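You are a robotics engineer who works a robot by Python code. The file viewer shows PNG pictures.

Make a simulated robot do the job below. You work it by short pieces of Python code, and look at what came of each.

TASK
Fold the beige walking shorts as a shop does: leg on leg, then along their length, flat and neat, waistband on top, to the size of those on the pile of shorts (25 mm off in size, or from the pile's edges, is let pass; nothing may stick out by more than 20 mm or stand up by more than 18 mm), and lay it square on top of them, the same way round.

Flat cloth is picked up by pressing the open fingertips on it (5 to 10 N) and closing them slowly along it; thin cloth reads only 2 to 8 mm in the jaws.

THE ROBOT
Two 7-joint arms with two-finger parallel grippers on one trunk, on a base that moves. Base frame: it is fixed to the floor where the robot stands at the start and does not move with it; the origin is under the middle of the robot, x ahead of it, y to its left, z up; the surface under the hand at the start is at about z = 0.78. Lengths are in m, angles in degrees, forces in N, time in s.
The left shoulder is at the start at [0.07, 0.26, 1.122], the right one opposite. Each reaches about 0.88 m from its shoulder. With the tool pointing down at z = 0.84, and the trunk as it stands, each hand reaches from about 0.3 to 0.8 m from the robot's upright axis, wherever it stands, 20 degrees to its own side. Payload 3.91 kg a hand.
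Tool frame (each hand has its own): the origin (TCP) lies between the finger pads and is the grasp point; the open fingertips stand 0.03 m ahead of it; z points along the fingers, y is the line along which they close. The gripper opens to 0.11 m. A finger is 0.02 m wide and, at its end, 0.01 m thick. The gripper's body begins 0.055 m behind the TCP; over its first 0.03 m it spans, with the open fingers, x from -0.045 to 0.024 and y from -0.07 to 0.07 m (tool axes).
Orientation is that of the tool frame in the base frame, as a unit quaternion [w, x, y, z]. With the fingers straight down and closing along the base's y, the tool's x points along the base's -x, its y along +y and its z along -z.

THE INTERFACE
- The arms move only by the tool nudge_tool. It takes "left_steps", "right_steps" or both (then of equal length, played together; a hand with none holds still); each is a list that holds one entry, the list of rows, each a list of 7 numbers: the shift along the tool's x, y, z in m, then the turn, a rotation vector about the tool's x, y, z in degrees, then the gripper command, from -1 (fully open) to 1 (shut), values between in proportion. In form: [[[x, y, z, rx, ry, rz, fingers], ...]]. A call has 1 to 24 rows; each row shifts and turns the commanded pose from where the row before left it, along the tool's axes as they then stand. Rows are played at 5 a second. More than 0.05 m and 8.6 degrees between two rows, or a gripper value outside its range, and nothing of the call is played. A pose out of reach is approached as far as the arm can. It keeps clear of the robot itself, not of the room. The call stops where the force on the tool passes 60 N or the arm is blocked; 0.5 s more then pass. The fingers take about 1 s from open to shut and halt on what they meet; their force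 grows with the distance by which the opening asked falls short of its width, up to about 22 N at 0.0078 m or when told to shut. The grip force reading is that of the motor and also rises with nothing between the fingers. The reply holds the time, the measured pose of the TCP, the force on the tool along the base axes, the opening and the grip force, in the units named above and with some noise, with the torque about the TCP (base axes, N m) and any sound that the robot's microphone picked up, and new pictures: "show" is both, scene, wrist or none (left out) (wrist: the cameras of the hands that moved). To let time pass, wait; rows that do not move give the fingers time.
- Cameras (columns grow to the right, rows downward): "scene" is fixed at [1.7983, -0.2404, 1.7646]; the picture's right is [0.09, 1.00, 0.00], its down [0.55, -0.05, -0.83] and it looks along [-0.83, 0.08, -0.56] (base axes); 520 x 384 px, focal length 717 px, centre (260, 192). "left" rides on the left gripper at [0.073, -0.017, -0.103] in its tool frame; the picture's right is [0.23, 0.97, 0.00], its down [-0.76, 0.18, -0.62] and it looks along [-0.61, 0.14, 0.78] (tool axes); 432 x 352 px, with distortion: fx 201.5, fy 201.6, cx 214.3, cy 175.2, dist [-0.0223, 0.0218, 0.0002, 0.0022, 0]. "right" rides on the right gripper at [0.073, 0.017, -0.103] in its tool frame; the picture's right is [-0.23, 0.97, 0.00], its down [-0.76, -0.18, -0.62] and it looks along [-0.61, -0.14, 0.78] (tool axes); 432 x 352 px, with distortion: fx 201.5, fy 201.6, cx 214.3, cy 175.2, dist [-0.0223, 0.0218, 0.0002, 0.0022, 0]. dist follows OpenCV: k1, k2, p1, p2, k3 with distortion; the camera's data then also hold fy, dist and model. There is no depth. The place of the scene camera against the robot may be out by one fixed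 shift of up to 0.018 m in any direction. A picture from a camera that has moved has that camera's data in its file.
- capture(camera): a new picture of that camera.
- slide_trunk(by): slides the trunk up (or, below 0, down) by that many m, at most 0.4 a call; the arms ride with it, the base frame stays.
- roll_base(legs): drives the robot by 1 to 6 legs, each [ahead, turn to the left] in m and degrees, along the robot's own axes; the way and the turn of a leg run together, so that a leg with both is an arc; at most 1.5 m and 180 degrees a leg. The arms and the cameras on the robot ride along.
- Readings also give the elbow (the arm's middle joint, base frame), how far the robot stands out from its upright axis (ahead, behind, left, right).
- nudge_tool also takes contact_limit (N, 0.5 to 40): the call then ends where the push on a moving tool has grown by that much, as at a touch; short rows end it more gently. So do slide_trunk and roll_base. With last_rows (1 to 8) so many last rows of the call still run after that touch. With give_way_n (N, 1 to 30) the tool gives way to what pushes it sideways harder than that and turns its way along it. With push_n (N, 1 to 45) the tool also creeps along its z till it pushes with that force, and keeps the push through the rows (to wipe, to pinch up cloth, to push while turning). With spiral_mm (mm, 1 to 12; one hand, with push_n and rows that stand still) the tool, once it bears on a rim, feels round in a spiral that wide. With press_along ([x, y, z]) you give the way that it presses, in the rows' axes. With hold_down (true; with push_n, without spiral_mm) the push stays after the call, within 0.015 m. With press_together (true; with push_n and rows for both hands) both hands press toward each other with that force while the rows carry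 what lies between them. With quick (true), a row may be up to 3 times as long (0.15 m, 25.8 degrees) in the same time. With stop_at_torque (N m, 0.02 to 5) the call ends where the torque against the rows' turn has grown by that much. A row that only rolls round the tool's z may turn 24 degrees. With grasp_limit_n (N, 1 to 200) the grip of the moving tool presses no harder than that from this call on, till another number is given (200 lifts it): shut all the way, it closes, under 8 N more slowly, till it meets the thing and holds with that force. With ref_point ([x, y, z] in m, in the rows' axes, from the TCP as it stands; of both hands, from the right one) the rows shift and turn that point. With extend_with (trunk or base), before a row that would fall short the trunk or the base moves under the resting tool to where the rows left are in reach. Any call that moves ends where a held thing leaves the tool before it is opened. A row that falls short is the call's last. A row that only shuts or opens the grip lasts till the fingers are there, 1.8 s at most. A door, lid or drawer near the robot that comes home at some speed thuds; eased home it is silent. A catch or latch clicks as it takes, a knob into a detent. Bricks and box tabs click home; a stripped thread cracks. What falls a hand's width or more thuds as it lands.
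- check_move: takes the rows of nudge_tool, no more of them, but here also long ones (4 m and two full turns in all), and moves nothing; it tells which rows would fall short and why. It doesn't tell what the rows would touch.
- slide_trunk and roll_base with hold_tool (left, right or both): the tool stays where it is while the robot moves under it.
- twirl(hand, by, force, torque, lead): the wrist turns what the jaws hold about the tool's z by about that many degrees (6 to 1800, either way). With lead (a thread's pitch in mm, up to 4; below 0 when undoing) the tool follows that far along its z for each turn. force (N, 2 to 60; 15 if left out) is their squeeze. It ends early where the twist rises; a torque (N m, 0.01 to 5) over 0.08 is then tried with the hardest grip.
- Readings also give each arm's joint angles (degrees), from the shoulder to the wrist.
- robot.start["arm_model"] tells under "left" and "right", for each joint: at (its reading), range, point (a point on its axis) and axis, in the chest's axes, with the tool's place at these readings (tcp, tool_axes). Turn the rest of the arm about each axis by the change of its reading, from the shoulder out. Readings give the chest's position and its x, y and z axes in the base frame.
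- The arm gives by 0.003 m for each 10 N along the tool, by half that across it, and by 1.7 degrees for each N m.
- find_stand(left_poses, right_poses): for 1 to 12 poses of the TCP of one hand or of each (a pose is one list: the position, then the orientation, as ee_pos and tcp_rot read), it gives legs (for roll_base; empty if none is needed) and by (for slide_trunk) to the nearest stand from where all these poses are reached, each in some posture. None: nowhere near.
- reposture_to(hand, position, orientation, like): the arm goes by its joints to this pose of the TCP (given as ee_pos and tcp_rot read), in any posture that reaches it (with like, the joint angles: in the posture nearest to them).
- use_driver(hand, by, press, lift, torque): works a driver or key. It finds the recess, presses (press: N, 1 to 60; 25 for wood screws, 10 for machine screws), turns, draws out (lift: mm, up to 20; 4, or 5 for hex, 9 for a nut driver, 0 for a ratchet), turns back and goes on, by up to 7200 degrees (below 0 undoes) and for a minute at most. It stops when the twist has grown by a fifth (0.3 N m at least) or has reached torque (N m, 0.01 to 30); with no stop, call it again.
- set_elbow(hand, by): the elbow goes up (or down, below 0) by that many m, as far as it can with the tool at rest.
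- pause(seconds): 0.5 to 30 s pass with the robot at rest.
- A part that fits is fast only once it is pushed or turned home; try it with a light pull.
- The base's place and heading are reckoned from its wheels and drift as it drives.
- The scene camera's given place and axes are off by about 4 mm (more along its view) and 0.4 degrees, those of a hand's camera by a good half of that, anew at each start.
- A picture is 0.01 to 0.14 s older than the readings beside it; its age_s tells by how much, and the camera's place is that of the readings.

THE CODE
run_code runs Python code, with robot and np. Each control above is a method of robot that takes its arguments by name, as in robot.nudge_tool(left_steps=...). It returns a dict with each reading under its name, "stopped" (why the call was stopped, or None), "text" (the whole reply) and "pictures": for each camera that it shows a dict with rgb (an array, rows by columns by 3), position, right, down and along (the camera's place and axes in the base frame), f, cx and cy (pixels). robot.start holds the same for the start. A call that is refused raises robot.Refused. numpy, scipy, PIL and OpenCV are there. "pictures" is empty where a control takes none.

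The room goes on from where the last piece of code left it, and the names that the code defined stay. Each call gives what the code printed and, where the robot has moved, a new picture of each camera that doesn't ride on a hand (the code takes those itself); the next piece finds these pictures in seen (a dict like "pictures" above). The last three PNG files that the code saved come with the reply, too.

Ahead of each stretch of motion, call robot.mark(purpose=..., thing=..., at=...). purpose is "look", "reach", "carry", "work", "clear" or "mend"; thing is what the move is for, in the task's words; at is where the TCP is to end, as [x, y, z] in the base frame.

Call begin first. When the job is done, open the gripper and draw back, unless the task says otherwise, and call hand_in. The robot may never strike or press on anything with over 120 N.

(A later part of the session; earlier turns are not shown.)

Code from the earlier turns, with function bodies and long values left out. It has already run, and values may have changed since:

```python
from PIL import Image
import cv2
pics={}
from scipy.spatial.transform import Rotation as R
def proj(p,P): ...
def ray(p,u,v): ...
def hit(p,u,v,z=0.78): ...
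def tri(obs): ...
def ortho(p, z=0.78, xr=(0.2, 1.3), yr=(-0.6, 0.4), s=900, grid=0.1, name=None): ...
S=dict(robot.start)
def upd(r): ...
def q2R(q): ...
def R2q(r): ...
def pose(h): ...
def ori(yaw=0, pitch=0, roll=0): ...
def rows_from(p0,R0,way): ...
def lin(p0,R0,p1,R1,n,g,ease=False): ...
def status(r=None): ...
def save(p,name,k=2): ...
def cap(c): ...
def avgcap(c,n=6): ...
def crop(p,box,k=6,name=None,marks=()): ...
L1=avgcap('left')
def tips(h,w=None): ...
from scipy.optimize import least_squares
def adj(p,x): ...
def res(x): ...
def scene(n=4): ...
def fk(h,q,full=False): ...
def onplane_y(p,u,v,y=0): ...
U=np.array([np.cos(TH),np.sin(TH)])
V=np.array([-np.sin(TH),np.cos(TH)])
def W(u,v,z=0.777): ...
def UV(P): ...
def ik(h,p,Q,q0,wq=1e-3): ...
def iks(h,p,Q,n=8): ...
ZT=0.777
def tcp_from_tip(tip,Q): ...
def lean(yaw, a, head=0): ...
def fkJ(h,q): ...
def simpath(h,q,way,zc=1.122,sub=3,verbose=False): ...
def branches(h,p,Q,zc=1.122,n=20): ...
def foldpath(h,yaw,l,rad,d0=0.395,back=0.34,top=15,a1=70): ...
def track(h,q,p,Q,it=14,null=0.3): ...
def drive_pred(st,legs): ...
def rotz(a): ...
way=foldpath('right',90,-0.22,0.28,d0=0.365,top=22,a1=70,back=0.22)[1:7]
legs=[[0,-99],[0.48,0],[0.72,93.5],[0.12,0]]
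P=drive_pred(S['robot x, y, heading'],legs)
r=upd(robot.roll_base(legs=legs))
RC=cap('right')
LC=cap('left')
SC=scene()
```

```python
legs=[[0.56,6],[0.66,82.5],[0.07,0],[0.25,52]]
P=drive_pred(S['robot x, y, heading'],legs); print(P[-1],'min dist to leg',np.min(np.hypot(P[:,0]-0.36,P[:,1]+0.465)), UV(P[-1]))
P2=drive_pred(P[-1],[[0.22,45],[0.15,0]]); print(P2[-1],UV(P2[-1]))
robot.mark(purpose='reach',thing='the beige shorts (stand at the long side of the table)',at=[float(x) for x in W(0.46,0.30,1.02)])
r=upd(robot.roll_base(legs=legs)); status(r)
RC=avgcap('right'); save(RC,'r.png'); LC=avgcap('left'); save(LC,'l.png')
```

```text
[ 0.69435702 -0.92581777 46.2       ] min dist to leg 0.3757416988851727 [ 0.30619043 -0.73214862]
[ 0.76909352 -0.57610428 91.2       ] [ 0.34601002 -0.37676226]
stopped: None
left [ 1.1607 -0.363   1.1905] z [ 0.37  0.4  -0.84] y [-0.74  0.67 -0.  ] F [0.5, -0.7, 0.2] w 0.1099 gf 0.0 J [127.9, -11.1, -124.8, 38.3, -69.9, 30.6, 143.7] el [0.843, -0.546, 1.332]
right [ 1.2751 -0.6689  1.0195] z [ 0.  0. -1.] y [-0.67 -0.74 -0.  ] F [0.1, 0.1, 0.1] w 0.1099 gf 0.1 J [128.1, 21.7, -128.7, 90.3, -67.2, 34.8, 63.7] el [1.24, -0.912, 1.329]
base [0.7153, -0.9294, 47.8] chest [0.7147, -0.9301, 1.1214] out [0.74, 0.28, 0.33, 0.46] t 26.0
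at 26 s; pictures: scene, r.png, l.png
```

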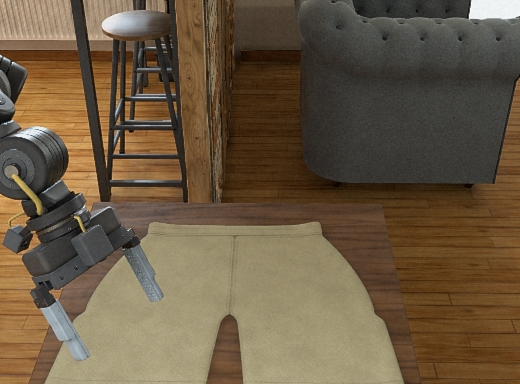

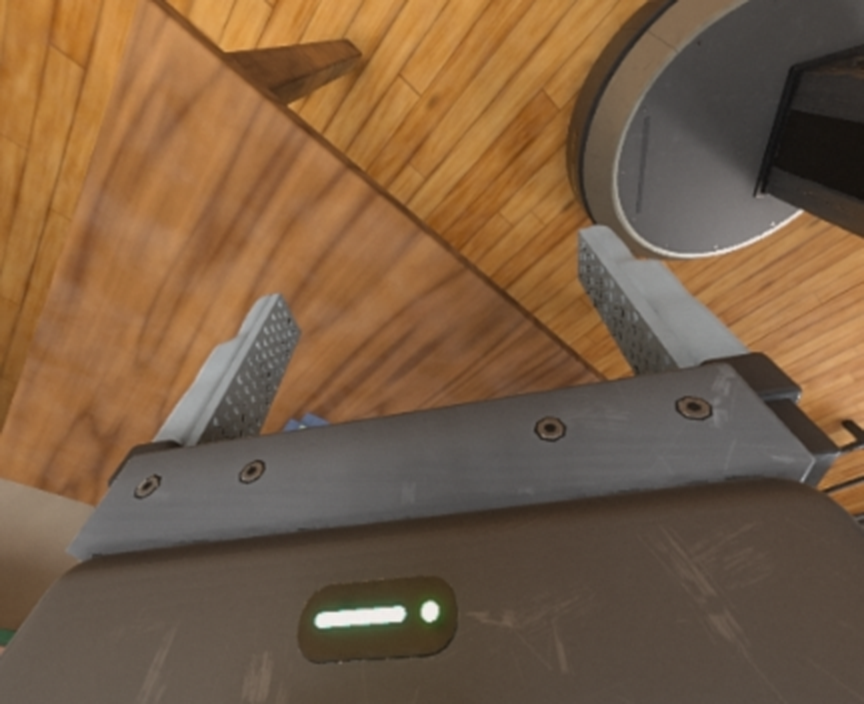

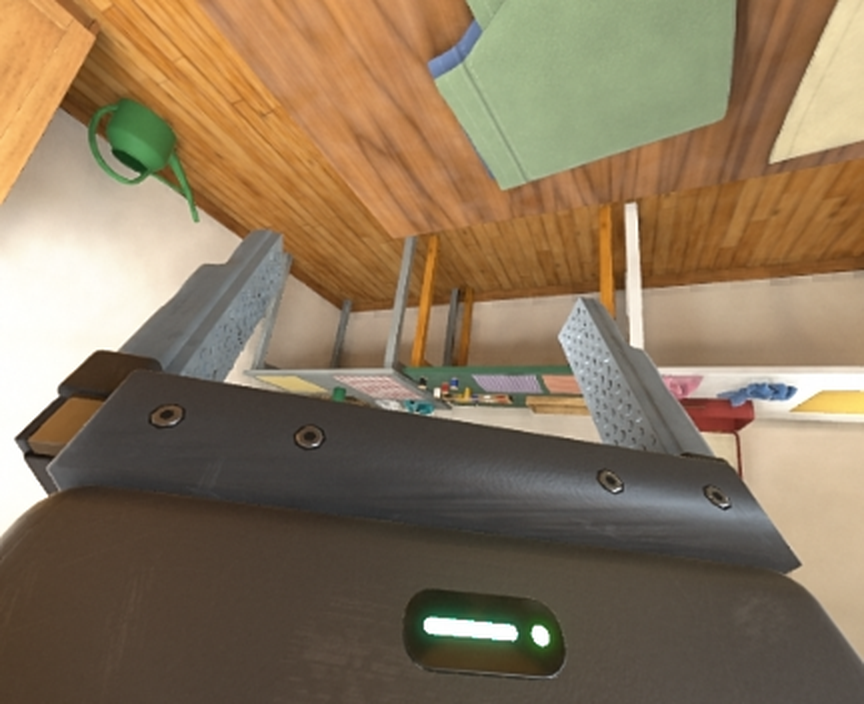

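```python
SC=scene()
crop(SC,(0,200,220,384),5,'a.png',tips('left'))
L2=LC; R2=RC
tabpts=[W(u,-0.346) for u in np.arange(-0.1,1.05,0.095)]+[W(u,0.347) for u in np.arange(-0.1,1.05,0.095)]+[W(1.04,v) for v in np.arange(-0.346,0.35,0.099)]
crop(L2,(150,0,432,130),5,'b.png',tabpts+[W(0.48,0.318,0.785)])
crop(R2,(0,0,330,260),4,'c.png',tabpts);
```

```text
at 26 s; pictures: a.png, b.png, c.png
```

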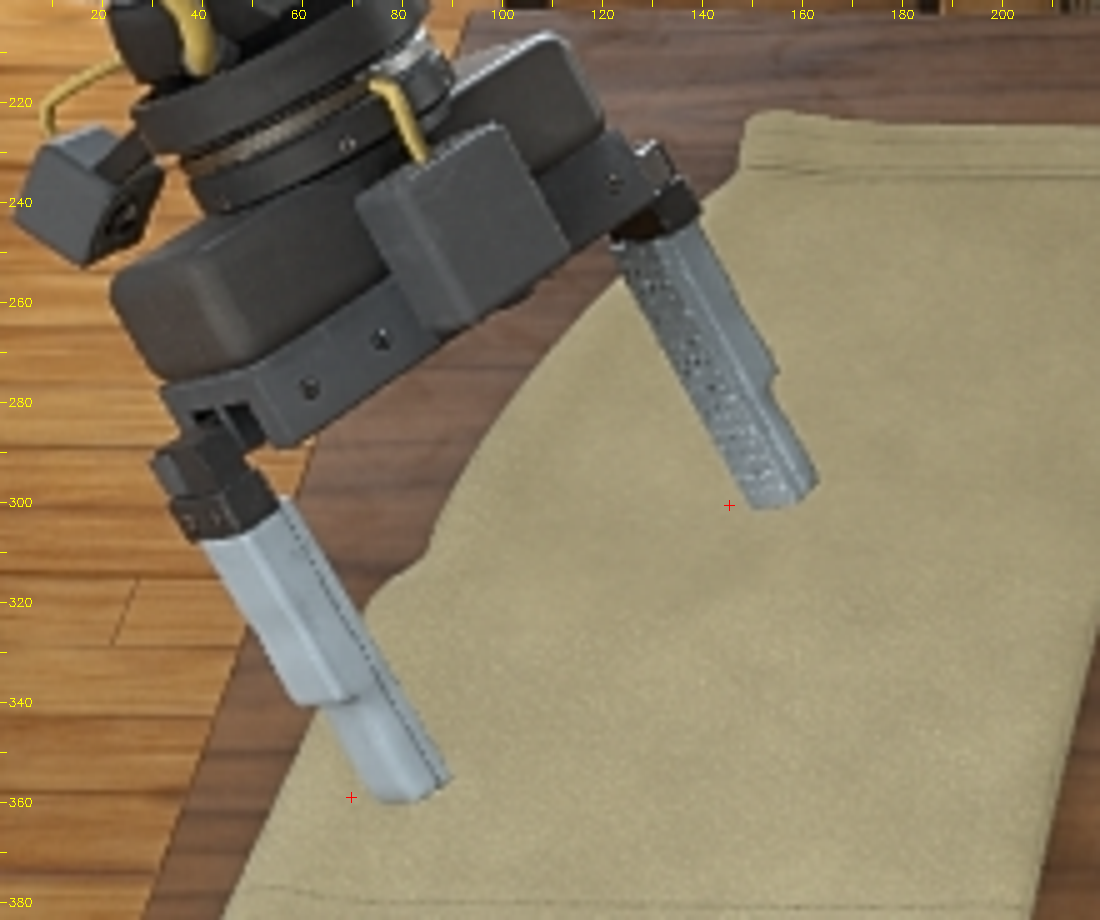

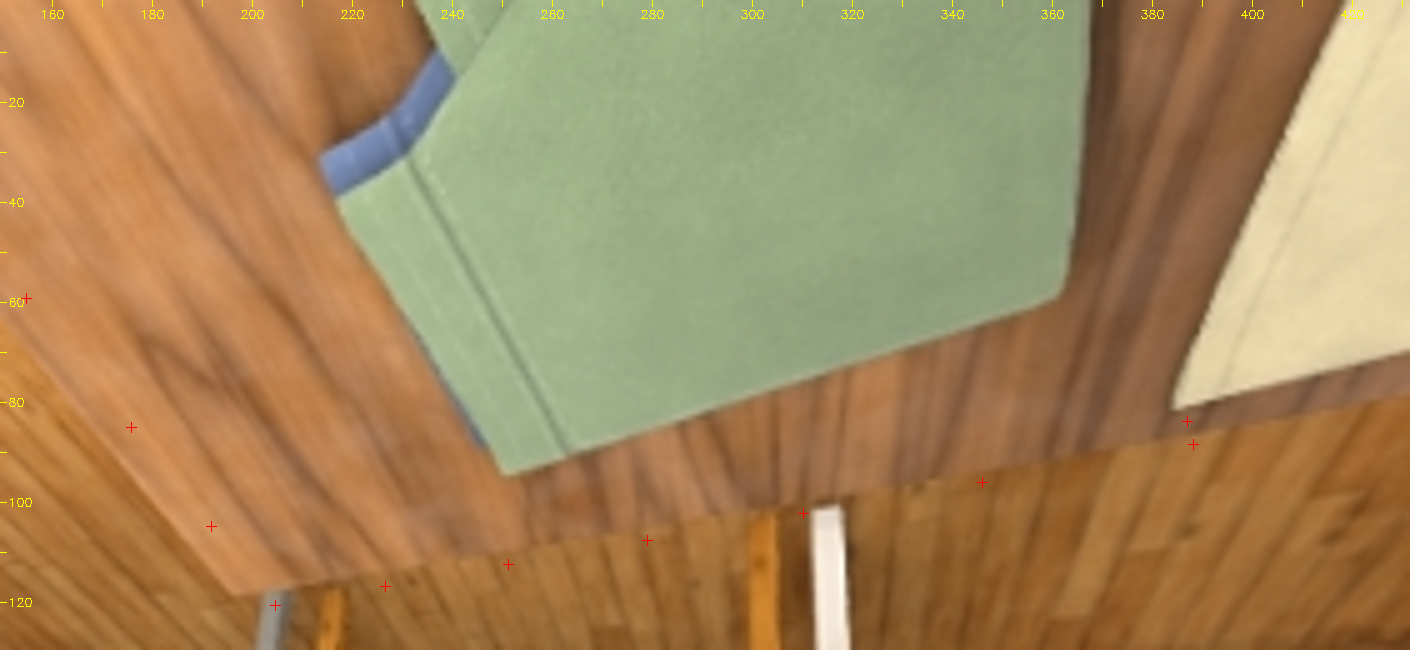

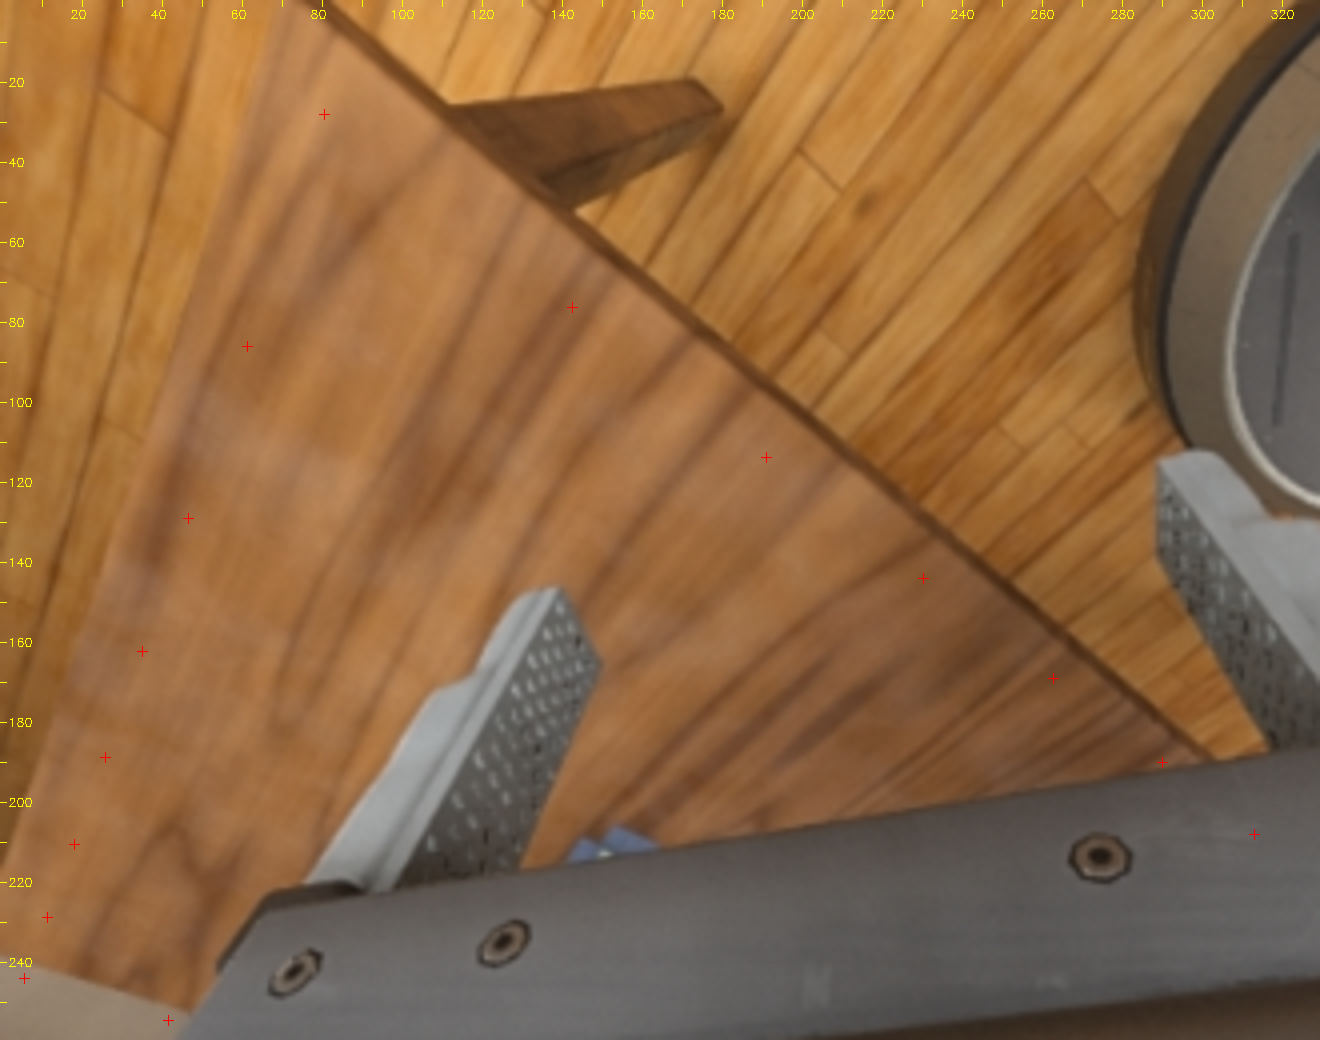

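```python
def drift_T(x,b):
    Q=R.from_euler('z',x[2]); b=np.array([b[0],b[1],0]); return Q,b+np.array([x[0],x[1],0])-Q.apply(b)
def tcam(p,T):
    q=dict(p); q['position']=T[0].apply(p['position'])+T[1]
    for k in('right','down','along'): q[k]=T[0].apply(p[k])
    return q
def tp(P,T): return T[0].apply(P)+T[1]
b=S['robot x, y, heading']
def res(x):
    T=drift_T(x,b); l=tcam(L2,T); rr=tcam(R2,T); o=[]
    o+=list(((proj(SC,tp(np.array(tips('left')),T))-np.array([[82,357.5],[156.5,298.5]]))/1.5).ravel())
    o+=list((UV(hit(l,384.5,81,0.785))-[0.48,0.318])/0.005)
    for u,v in[(82,3),(160,72),(230,132),(295,186)]: o.append((UV(hit(rr,u,v,ZT))[1]+0.346)/0.003)
    for u,v in[(220,115.3),(300,102),(400,84)]: o.append((UV(hit(l,u,v,ZT))[1]-0.347)/0.006)
    return np.r_[o,x[:2]/0.03,x[2]/0.03]
s=least_squares(res,np.zeros(3)); print(np.round(s.x[:2],4),np.degrees(s.x[2]),np.round(s.fun,1))
TD=drift_T(s.x,b); L2t=tcam(L2,TD); R2t=tcam(R2,TD)
for n,a,c in[('wbL',(185,123.3),(251,94.3)),('wbR',(136.8,114),(216.5,39)),('seamL',(185,117),(263,90.3)),('seamR',(133,107),(231.5,30.5)),('foldL',(184,68.5),(362,58.5))]:
    X,e=tri([(L1,*a),(L2t,*c)]); print(n,np.round(X,3),np.round(UV(X),3),e)
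print('far edge',UV(hit(R2t,60,40,ZT)),UV(hit(R2t,10,200,ZT)))
tb=tp([b[0],b[1],0],TD); print('true base',tb,UV(tb),b[2]+np.degrees(s.x[2]))
im1=ortho(L1,z=0.815,xr=(0.95,1.35),yr=(-0.36,0.04),s=1500,grid=0.05); im2=ortho(L2t,z=0.815,xr=(0.95,1.35),yr=(-0.36,0.04),s=1500,grid=0.05)
Image.fromarray(np.hstack([im1,im2])).save('a.png')
```

```text
[0.0136 0.0047] 1.367832930884491 [ 1.8  0.5  0.4  0.4 -0.8 -0.6 -1.7 -1.  -0.6 -1.2  1.   0.7 -0.   0.5
  0.2  0.8]
wbL [ 1.288 -0.002  0.807] [0.806 0.246] [array([-0.1, -0.3]), array([-0.1,  0.4])]
wbR [ 1.304 -0.188  0.801] [0.84  0.062] [array([-0.2, -0.4]), array([-0.2,  0.8])]
seamL [ 1.252 -0.004  0.805] [0.77 0.24] [array([ 0., -0.]), array([ 0., -0.])]
seamR [ 1.263 -0.194  0.803] [0.8   0.052] [array([0., 0.]), array([ 0.1, -0.1])]
foldL [ 1.026 -0.02   0.81 ] [0.546 0.202] [array([-0.2, -0.4]), array([-0.4,  0.5])]
far edge [ 1.06076875 -0.28926479] [1.05414007 0.13973079]
true base [ 0.72892264 -0.92465478  0.        ] [ 0.34047204 -0.72757629] 49.16783293088449
at 26 s; pictures: a.png
```

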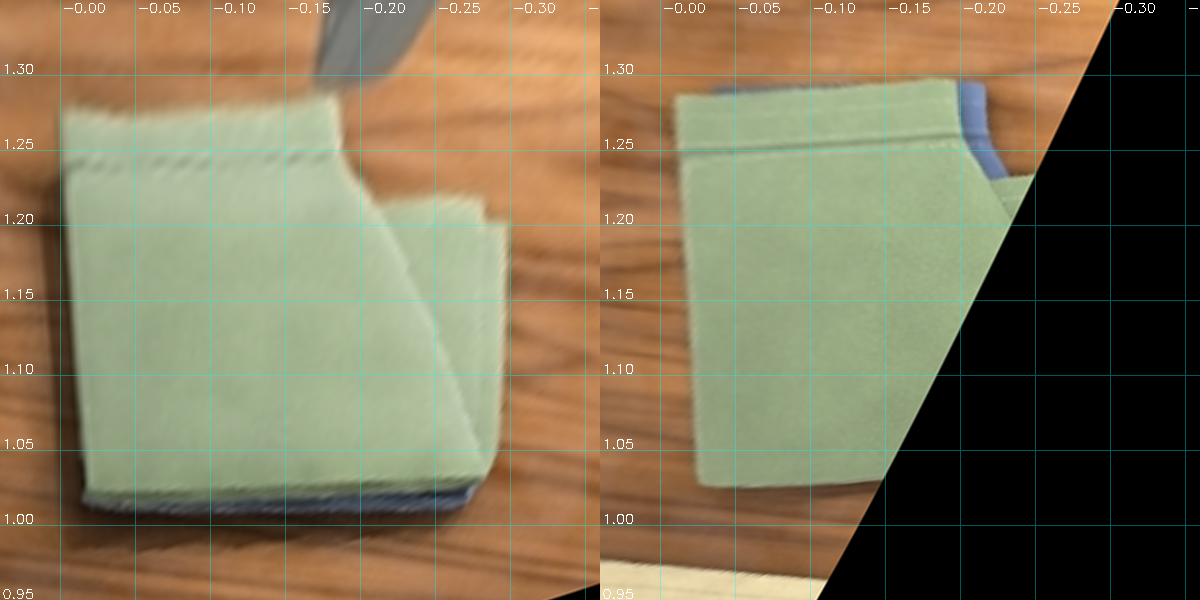

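```python
legs=[[0.127,41.5],[0.212,0]]
P=drive_pred([tb[0],tb[1],49.17],legs); print(P[-1],UV(P[-1]))
robot.mark(purpose='reach',thing='the beige shorts (stand at the long side of the table)',at=[float(x) for x in W(0.46,0.30,1.02)])
r=upd(robot.roll_base(legs=legs)); status(r)
RC=avgcap('right'); LC=avgcap('left'); SC=scene()
rt=tcam(RC,TD)
FE={'crotch':np.array([0.7531,-0.1945,0.782]),'fly':np.array([0.504,-0.1694,0.7836]),'hemL':W(0.48,0.318,0.785),'hemLin':W(0.482,0.036,0.782),'notchL':np.array([0.776,0.091,0.7838]),'wL':np.array([0.4835,0.027,0.7925]),'wR':np.array([0.440,-0.3615,0.7876])}
crop(rt,(0,0,432,260),3,'r.png',list(FE.values())+tabpts)
crop(SC,(0,0,520,384),2,'a.png',[tp(t,TD) for t in tips('left')+tips('right')]);
```

```text
[ 0.76910024 -0.59597842 90.67      ] [ 0.34798026 -0.3965385 ]
stopped: None
left [0.7077 0.1198 1.1889] z [ 0.    0.54 -0.84] y [-1. -0. -0.] F [0.6, 0.1, -0.1] w 0.1099 gf 0.1 J [127.8, -11.1, -124.8, 38.1, -69.9, 30.6, 143.5] el [0.596, -0.231, 1.332]
right [ 0.9979 -0.0309  1.0182] z [ 0.  0. -1.] y [-0. -1.  0.] F [0.0, 0.2, -0.1] w 0.1099 gf 0.0 J [128.1, 21.7, -128.6, 90.3, -67.3, 34.7, 63.7] el [1.136, -0.237, 1.328]
base [0.7579, -0.6027, 89.9] chest [0.7578, -0.6003, 1.1214] out [0.75, 0.28, 0.33, 0.46] t 30.0
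Traceback (most recent call last):
  File "code21", line 9, in <module>
    crop(rt,(0,0,432,260),3,'r.png',list(FE.values())+tabpts)
    ~~~~^^^^^^^^^^^^^^^^^^^^^^^^^^^^^^^^^^^^^^^^^^^^^^^^^^^^^
  File "code6", line 16, in crop
    if np.all(np.isfinite(uv)): cv2.drawMarker(im,(int((uv[0]-u0+.5)*k),int((uv[1]-v0+.5)*k)),(255,0,0),cv2.MARKER_CROSS,10,1)
                                ~~~~~~~~~~~~~~^^^^^^^^^^^^^^^^^^^^^^^^^^^^^^^^^^^^^^^^^^^^^^^^^^^^^^^^^^^^^^^^^^^^^^^^^^^^^^^^
cv2.error: OpenCV(4.12.0) :-1: error: (-5:Bad argument) in function 'drawMarker'
> Overload resolution failed:
>  - Can't parse 'position'. Sequence item with index 0 has a wrong type
>  - Can't parse 'position'. Sequence item with index 0 has a wrong type
at 30 s; pictures: scene
```

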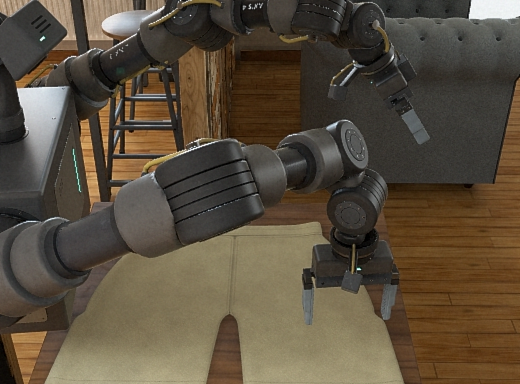

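```python
def crop(p,box,k=6,name=None,marks=(),col=(255,0,0)):
    u0,v0,u1,v1=box
    im=np.array(Image.fromarray(p['rgb']).crop(box).resize(((u1-u0)*k,(v1-v0)*k),Image.BICUBIC))
    st=20 if k>=3 else 40
    for u in range((u0//10+1)*10,u1,10):
        x=int((u-u0+.5)*k); cv2.line(im,(x,0),(x,6),(255,255,0),1)
        if u%st==0: cv2.putText(im,str(u),(x-12,18),0,0.4,(255,255,0),1)
    for v in range((v0//10+1)*10,v1,10):
        y=int((v-v0+.5)*k); cv2.line(im,(0,y),(6,y),(255,255,0),1)
        if v%st==0: cv2.putText(im,str(v),(8,y+4),0,0.4,(255,255,0),1)
    for m in marks:
        uv=proj(p,m)
        if np.all(np.isfinite(uv)) and np.abs(uv).max()<2000: cv2.drawMarker(im,(int((uv[0]-u0+.5)*k),int((uv[1]-v0+.5)*k)),col,cv2.MARKER_CROSS,10,1)
    if name: Image.fromarray(im).save(name)
    return im
crop(rt,(0,0,432,260),3,'r.png',list(FE.values())+tabpts)
crop(SC,(280,100,450,340),4,'a.png',[tp(t,TD) for t in tips('left')+tips('right')]);
```

```text
at 30 s; pictures: r.png, a.png
```

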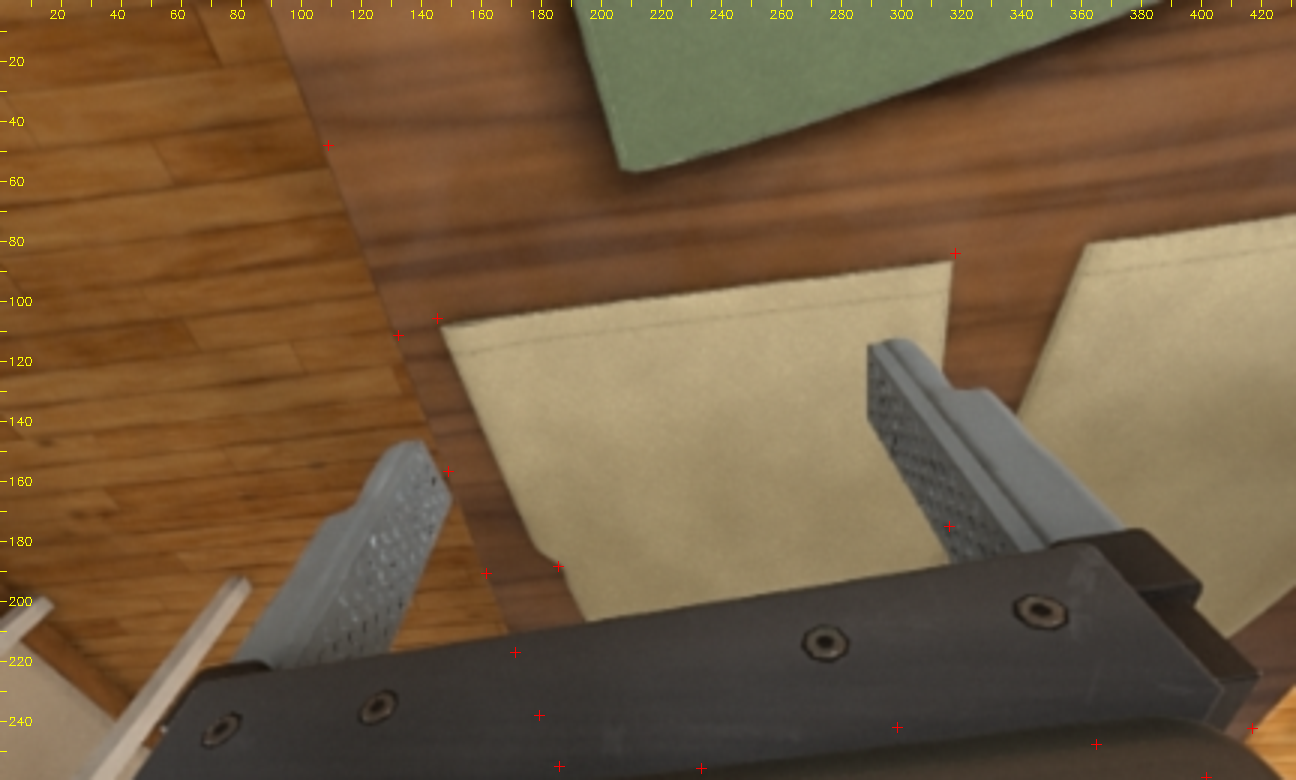

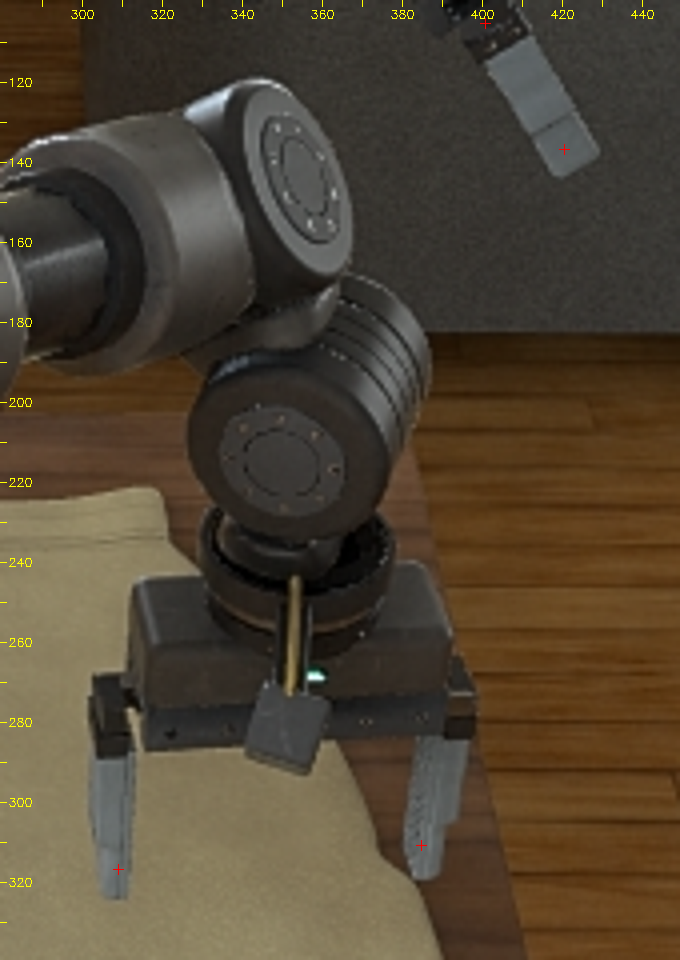

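```python
b=S['robot x, y, heading']; R3=RC
def res(x):
    T=drift_T(x,b); rr=tcam(R3,T); o=[]
    o+=list(((proj(SC,tp(np.array(tips('right')),T))-np.array([[385.5,316.5],[308,321.5]]))/2).ravel())
    o+=list(((proj(SC,tp(np.mean(tips('left'),0),T))-np.array([423.5,140]))/2).ravel())
    o+=list((UV(hit(rr,146.5,108,0.785))-[0.48,0.318])/0.004)
    o+=list((UV(hit(rr,317,86.5,0.782))-[0.482,0.036])/0.004)
    o+=list((UV(hit(rr,185,188,0.7838))-[0.287,0.288])/0.004)
    for u,v in[(93,5),(131,110)]: o.append((UV(hit(rr,u,v,ZT))[1]-0.347)/0.004)
    return np.r_[o,x[:2]/0.03,x[2]/0.03]
s=least_squares(res,np.zeros(3)); print(np.round(s.x[:2],4),np.degrees(s.x[2]),np.round(s.fun,1))
TD=drift_T(s.x,b); R3t=tcam(R3,TD)
for n,a,z in[('hemL',(146.5,108),0.785),('hemLin',(317,86.5),0.782),('hemRin',(361.5,81),0.782),('pileFoldL',(206,56.5),0.805),('pileFold',(385,1),0.805)]: print(n,np.round(UV(hit(R3t,*a,z)),3))
print(tri([(L1,184,68.5),(L2t,362,58.5),(R3t,207,56)]))
print(tri([(L1,234.5,56.5),(pics['left'],196.5,193),(L2t,384.5,81),(R3t,146.5,108)]))
HEAD=84.33; YAW={'left':-90,'right':90}
def Qh(h,a,dyaw=0): return lean(YAW[h]+dyaw,a,HEAD)
def tpose(h):
    p,Q=pose(h); return tp(p,TD),TD[0]*Q
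def G(w): return float(np.clip(1-2*w/0.11,-1,1))
def tipuv(h):
    p,Q=tpose(h); t=p+Q.apply([0,0,0.03]); return np.r_[UV(t),t[2]-ZT]
def at(u,v,hh,Q): return tcp_from_tip(W(u,v,ZT+hh),Q)
def told(P): return [float(x) for x in TD[0].inv().apply(np.array(P)-TD[1])]
def bez(p0,p1,p2,R0,R1,n,g,ease=True):
    rv=(R0.inv()*R1).as_rotvec(); out=[]
    for i in range(1,n+1):
        t=i/n
        if ease: t=0.6*t+0.4*(1-np.cos(np.pi*t))/2
        gg=g if np.isscalar(g) else g[0]+(g[1]-g[0])*i/n
        out.append(((1-t)**2*np.array(p0)+2*t*(1-t)*np.array(p1)+t*t*np.array(p2),R0*R.from_rotvec(rv*t),gg))
    return out
def mk(ways): return {h+'_steps':[rows_from(*tpose(h),w)] for h,w in ways.items()}
def chk(ways):
    k=mk(ways)
    for h,v in k.items():
        a=np.array(v[0]); print(h,len(a),'max step',np.linalg.norm(a[:,:3],axis=1).max().round(3),np.linalg.norm(a[:,3:6],axis=1).max().round(1))
    print(robot.check_move(**k)['text'])
def go(ways,**kw):
    r=upd(robot.nudge_tool(**mk(ways),**kw)); print('stopped:',r['stopped'])
    for h in('left','right'): print(h,'tip',np.round(tipuv(h),4),'F',S[h+'_wrist_force'],'w',S[h+'_width'],'gf',S[h+'_grip_force'],'J',S[h+'_joint angles'])
    ex=[l for l in r['text'].split('\n') if not any(l.startswith(k) for k in('time_s','left_','right_','trunk travel','robot x','stands out','chest','stops so'))]
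    if ex: print(ex)
    return r
W0=0.046
QL=Qh('left',-2); QR=Qh('right',-2)
pL=at(0.022,0.18,0.06,QL); pR=at(0.457,0.30,0.06,QR)
ways={}
for h,p,Q in(('left',pL,QL),('right',pR,QR)):
    p0,Q0=tpose(h); mid=(p0+p)/2; mid[2]=p0[2]*0.65+p[2]*0.35
    ways[h]=bez(p0,mid,p,Q0,Q,15,(-1,G(W0)))
chk(ways); print(tipuv('left'),tipuv('right'))
```

```text
[-0.0086  0.014 ] -0.9713363378261946 [ 0.1 -0.2  0.5 -0.8 -2.4 -7.7  2.4  0.  -0.3  0.4  3.5  2.4 -1.3  0.6
 -0.3  0.5 -0.6]
hemL [0.49  0.318]
hemLin [0.481 0.038]
hemRin [ 0.479 -0.03 ]
pileFoldL [0.552 0.204]
pileFold [ 0.574 -0.013]
(array([ 1.02841737, -0.01988225,  0.8080707 ]), [array([-0.1, -0.1]), array([-2. ,  0.5]), array([0.5, 2.9])])
(array([0.97370163, 0.10161987, 0.78322526]), [array([ 0.2, -0.9]), array([-0.2,  0.3]), array([-3.7,  0.9]), array([1.8, 3.6])])
left_steps 15 max step 0.034 8.2
right_steps 15 max step 0.016 0.4
every row is in reach
[0.21703813 0.34095161 0.38671861] [0.51993863 0.19827792 0.2112    ]
at 30 s; pictures: scene
```

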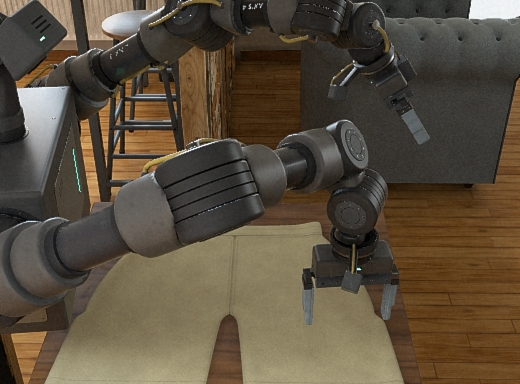

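```python
tl=max(tips('left'),key=lambda t:t[0])
def res(x):
    T=drift_T(x,b); rr=tcam(R3,T); o=[]
    o+=list(((proj(SC,tp(np.array(tips('right')),T))-np.array([[385.5,316.5],[308,321.5]]))/2).ravel())
    o+=list(((proj(SC,tp(tl,T))-np.array([423.5,140]))/2).ravel())
    o+=list((UV(hit(rr,146.5,108,0.785))-[0.48,0.318])/0.004)
    o+=list((UV(hit(rr,317,86.5,0.782))-[0.482,0.036])/0.004)
    o+=list((UV(hit(rr,185,188,0.7838))-[0.287,0.288])/0.004)
    for u,v in[(93,5),(131,110)]: o.append((UV(hit(rr,u,v,ZT))[1]-0.347)/0.004)
    return np.r_[o,x[:2]/0.03,x[2]/0.03]
s=least_squares(res,np.zeros(3)); print(np.round(s.x[:2],4),np.degrees(s.x[2]),np.round(s.fun,1))
TD=drift_T(s.x,b); R3t=tcam(R3,TD)
for n,a,z in[('hemL',(146.5,108),0.785),('hemLin',(317,86.5),0.782),('hemRin',(361.5,81),0.782),('pileFoldL',(206,56.5),0.805),('pileFold',(385,1),0.805)]: print(n,np.round(UV(hit(R3t,*a,z)),3))
print(tri([(L1,184,68.5),(L2t,362,58.5),(R3t,207,56)]))
print(tri([(L1,234.5,56.5),(pics['left'],196.5,193),(L2t,384.5,81),(R3t,146.5,108)]))
ways={}
for h,p,Q in(('left',pL,QL),('right',pR,QR)):
    p0,Q0=tpose(h); mid=(p0+p)/2; mid[2]=p0[2]*0.65+p[2]*0.35
    ways[h]=bez(p0,mid,p,Q0,Q,15,(-1,G(W0)))
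chk(ways); print(tipuv('left'),tipuv('right'))
tb=tp([b[0],b[1],0],TD); print('true base',UV(tb),b[2]+np.degrees(s.x[2]))
```

```text
[0.0075 0.0063] 0.9678516494536689 [-0.2 -1.4  0.5 -1.1 -0.6 -0.5  0.6 -0.2  0.2  0.1  1.8  0.5 -0.4  0.3
  0.3  0.2  0.6]
hemL [0.482 0.317]
hemLin [0.483 0.036]
hemRin [ 0.483 -0.031]
pileFoldL [0.548 0.205]
pileFold [ 0.577 -0.011]
(array([ 1.02699472, -0.01932386,  0.80869383]), [array([ 0.1, -0.3]), array([-1.2,  0.7]), array([0.8, 1.2])])
(array([0.97090439, 0.1007172 , 0.78567461]), [array([ 0.1, -1.2]), array([-0.4,  0.1]), array([-2.1,  1.1]), array([0.6, 1.5])])
left_steps 15 max step 0.033 8.3
right_steps 15 max step 0.016 0.5
every row is in reach
[0.20908391 0.3307009  0.38671861] [0.51663883 0.1983587  0.2112    ]
true base [ 0.34434394 -0.39735072] 90.86785164945367
at 30 s; pictures: scene
```

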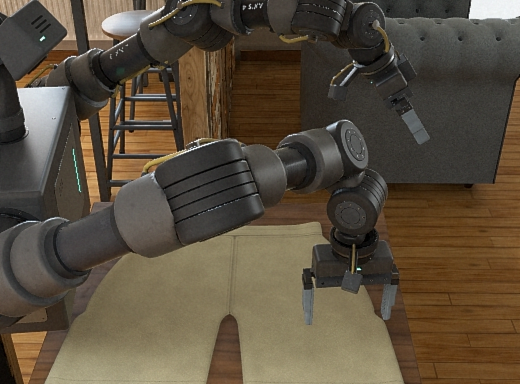

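```python
pL=at(0.022,0.18,0.05,QL); pR=at(0.459,0.30,0.05,QR)
ways={}
for h,p,Q in(('left',pL,QL),('right',pR,QR)):
    p0,Q0=tpose(h); mid=(p0+p)/2; mid[2]=p0[2]*0.65+p[2]*0.35
    ways[h]=bez(p0,mid,p,Q0,Q,15,(-1,G(W0)))
robot.mark(purpose='reach',thing='the beige shorts: waist and hem corners of the far leg',at=told(pR))
r=go(ways)
def wc(h,n=4): return tcam(avgcap(h,n),TD)
def foot(h,w=None,z=ZT):
    p,Q=tpose(h); w=S[h+'_width'] if w is None else w; out=[]
    for s_ in(-1,1):
        for dx in(-0.01,0.01):
            for dy in(0,0.01):
                P=p+Q.apply([dx,s_*(w/2+dy),0.03]); P[2]=z; out.append(P)
    return out
LC=wc('left'); RC=wc('right')
crop(LC,(60,0,380,230),3,'l.png',foot('left',z=0.782)); crop(RC,(60,0,380,230),3,'r.png',foot('right',z=0.782));
```

```text
stopped: None
left tip [0.0221 0.179  0.0507] F [0.2, -0.2, 0.1] w 0.0459 gf 0.3 J [106.2, 20.9, -126.2, 76.7, -64.8, 23.2, 49.0]
right tip [0.4578 0.2988 0.0515] F [-0.2, 0.1, 0.2] w 0.0464 gf 0.1 J [101.1, 2.6, -134.4, 45.8, -64.8, 39.1, 53.6]
["left joints allow a turn about the tool's z of: [230.0, -130.0]", "right joints allow a turn about the tool's z of: [140.0, -240.0]"]
at 34 s; pictures: scene, l.png, r.png
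```

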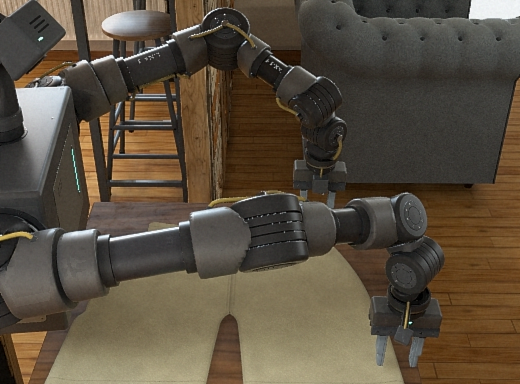

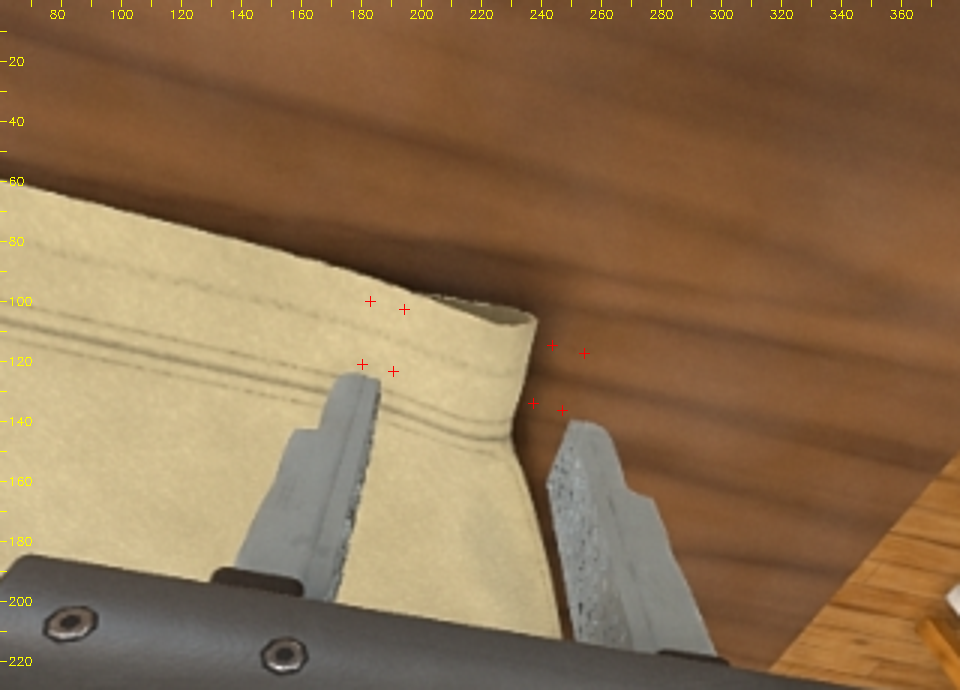

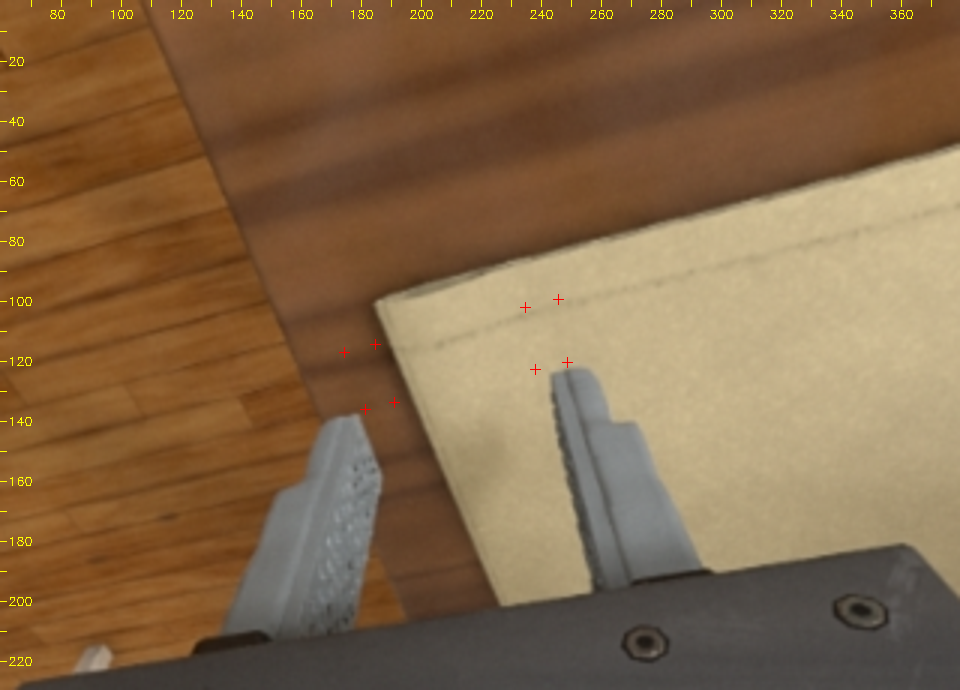

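```python
pL=at(0.021,0.18,0.010,QL); pR=at(0.461,0.302,0.010,QR)
ways={h:lin(*tpose(h),p,Q,4,G(W0),True) for h,p,Q in(('left',pL,QL),('right',pR,QR))}
r=go(ways)
still=[[[0,0,0,0,0,0,G(W0)]]*4]
r=upd(robot.nudge_tool(left_steps=still,right_steps=still,push_n=7)); print(r['text'])
print(tipuv('left'),tipuv('right'))
LC=wc('left'); RC=wc('right')
crop(LC,(100,40,340,230),4,'l.png'); crop(RC,(100,40,340,230),4,'r.png');
```

```text
stopped: None
left tip [0.0206 0.1797 0.01  ] F [0.0, -0.4, 0.1] w 0.0459 gf 0.1 J [101.8, 20.6, -126.5, 75.4, -62.4, 19.6, 49.1]
right tip [0.4616 0.3015 0.0092] F [-0.3, -0.2, 0.2] w 0.0464 gf 0.1 J [96.3, 2.0, -135.4, 42.2, -62.1, 38.0, 53.1]
["left joints allow a turn about the tool's z of: [230.0, -130.0]", "right joints allow a turn about the tool's z of: [140.0, -230.0]"]
time_s: 35.9
left_ee_pos: [0.5033, 0.009, 0.8124]
left_tcp_rot: [-0.003, 0.057, 0.998, -0.015]
left_wrist_force: [0.1, -0.1, 6.2]
left_mean force: [0.01, -0.28, 2.35]
left_ft_torque: [-0.14, 0.0, 0.0]
left_width: 0.0462
left_grip_force: 0.0
left_joint angles: [101.1, 20.4, -126.6, 74.6, -62.1, 19.5, 48.8]
left_elbow: [0.389, -0.172, 1.173]
right_ee_pos: [0.9554, 0.079, 0.8114]
right_tcp_rot: [0.015, 0.998, -0.058, -0.001]
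right_wrist_force: [-0.2, 1.4, 7.0]
right_mean force: [-0.29, 0.67, 2.14]
right_ft_torque: [-0.16, -0.03, 0.01]
right_width: 0.0462
right_grip_force: 0.1
right_joint angles: [95.5, 1.7, -135.7, 41.2, -61.8, 38.2, 53.0]
right_elbow: [1.008, -0.153, 1.136]
left joints allow a turn about the tool's z of: [230.0, -130.0]
right joints allow a turn about the tool's z of: [140.0, -230.0]
trunk travel left (down, up): [-0.631, 0.309]
robot x, y, heading: [0.7579, -0.6026, 90.0]
stands out: [0.74, 0.28, 0.45, 0.33]
chest position: [0.7575, -0.603, 1.1216]
chest axes: [[0.0005, 1.0, 0.0011], [-1.0, 0.0005, -0.0001], [-0.0001, -0.0011, 1.0]]
stops so far: 1
[0.02061533 0.1799096  0.00541405] [0.4617121  0.30170724 0.00441357]
at 36 s; pictures: scene, l.png, r.png
```

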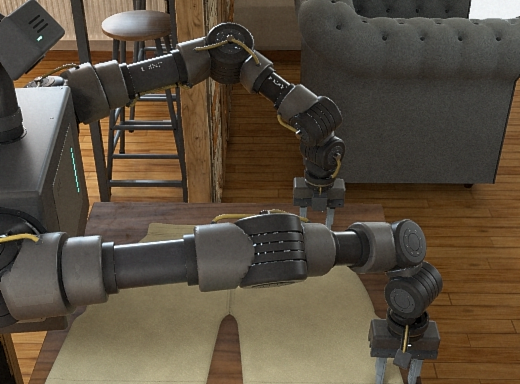

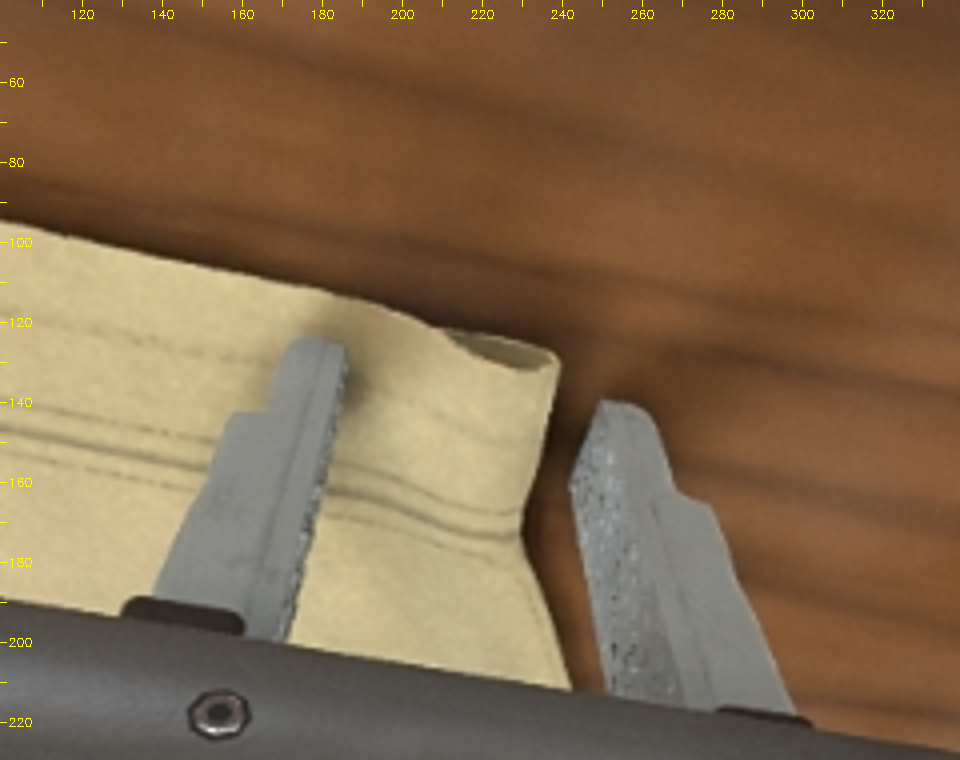

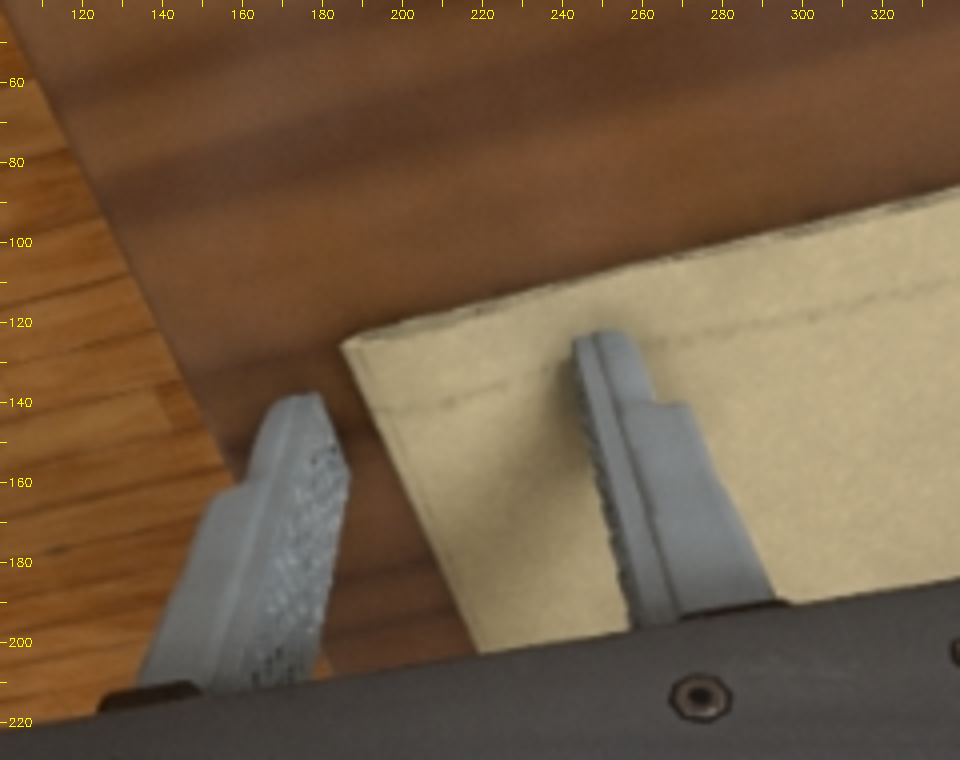

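```python
V3=np.r_[V,0]; U3=np.r_[U,0]
def pinchway(h,dvec,w0,n=10,wend=0.006):
    p0,Q0=tpose(h); way=[]
    for i in range(1,n+1):
        w=w0+(wend-w0)*i/n
        way.append((p0+np.array(dvec)*max(0,(i-0.5))/(n-0.5),Q0,G(w) if i<n else 1.0))
    way+=[(p0+np.array(dvec),Q0,1.0)]*2
    return way
robot.mark(purpose='work',thing='pinch the far leg of the beige shorts at waist and hem',at=told(tpose('right')[0]-0.017*V3))
r=go({h:pinchway(h,-0.017*V3,W0) for h in('left','right')},push_n=7)
LC=wc('left'); RC=wc('right')
crop(LC,(100,40,340,230),4,'l.png'); crop(RC,(100,40,340,230),4,'r.png');
```

```text
stopped: None
left tip [0.0217 0.1632 0.0061] F [1.5, 1.8, 6.2] w 0.0062 gf 10.6 J [101.7, 22.9, -125.3, 80.5, -62.3, 16.7, 51.2]
right tip [0.4612 0.2851 0.0065] F [-1.3, 1.9, 8.3] w 0.0065 gf 13.9 J [97.2, 5.4, -130.6, 50.1, -63.1, 31.9, 55.4]
["left joints allow a turn about the tool's z of: [230.0, -130.0]", "right joints allow a turn about the tool's z of: [130.0, -240.0]"]
at 39 s; pictures: scene, l.png, r.png
```

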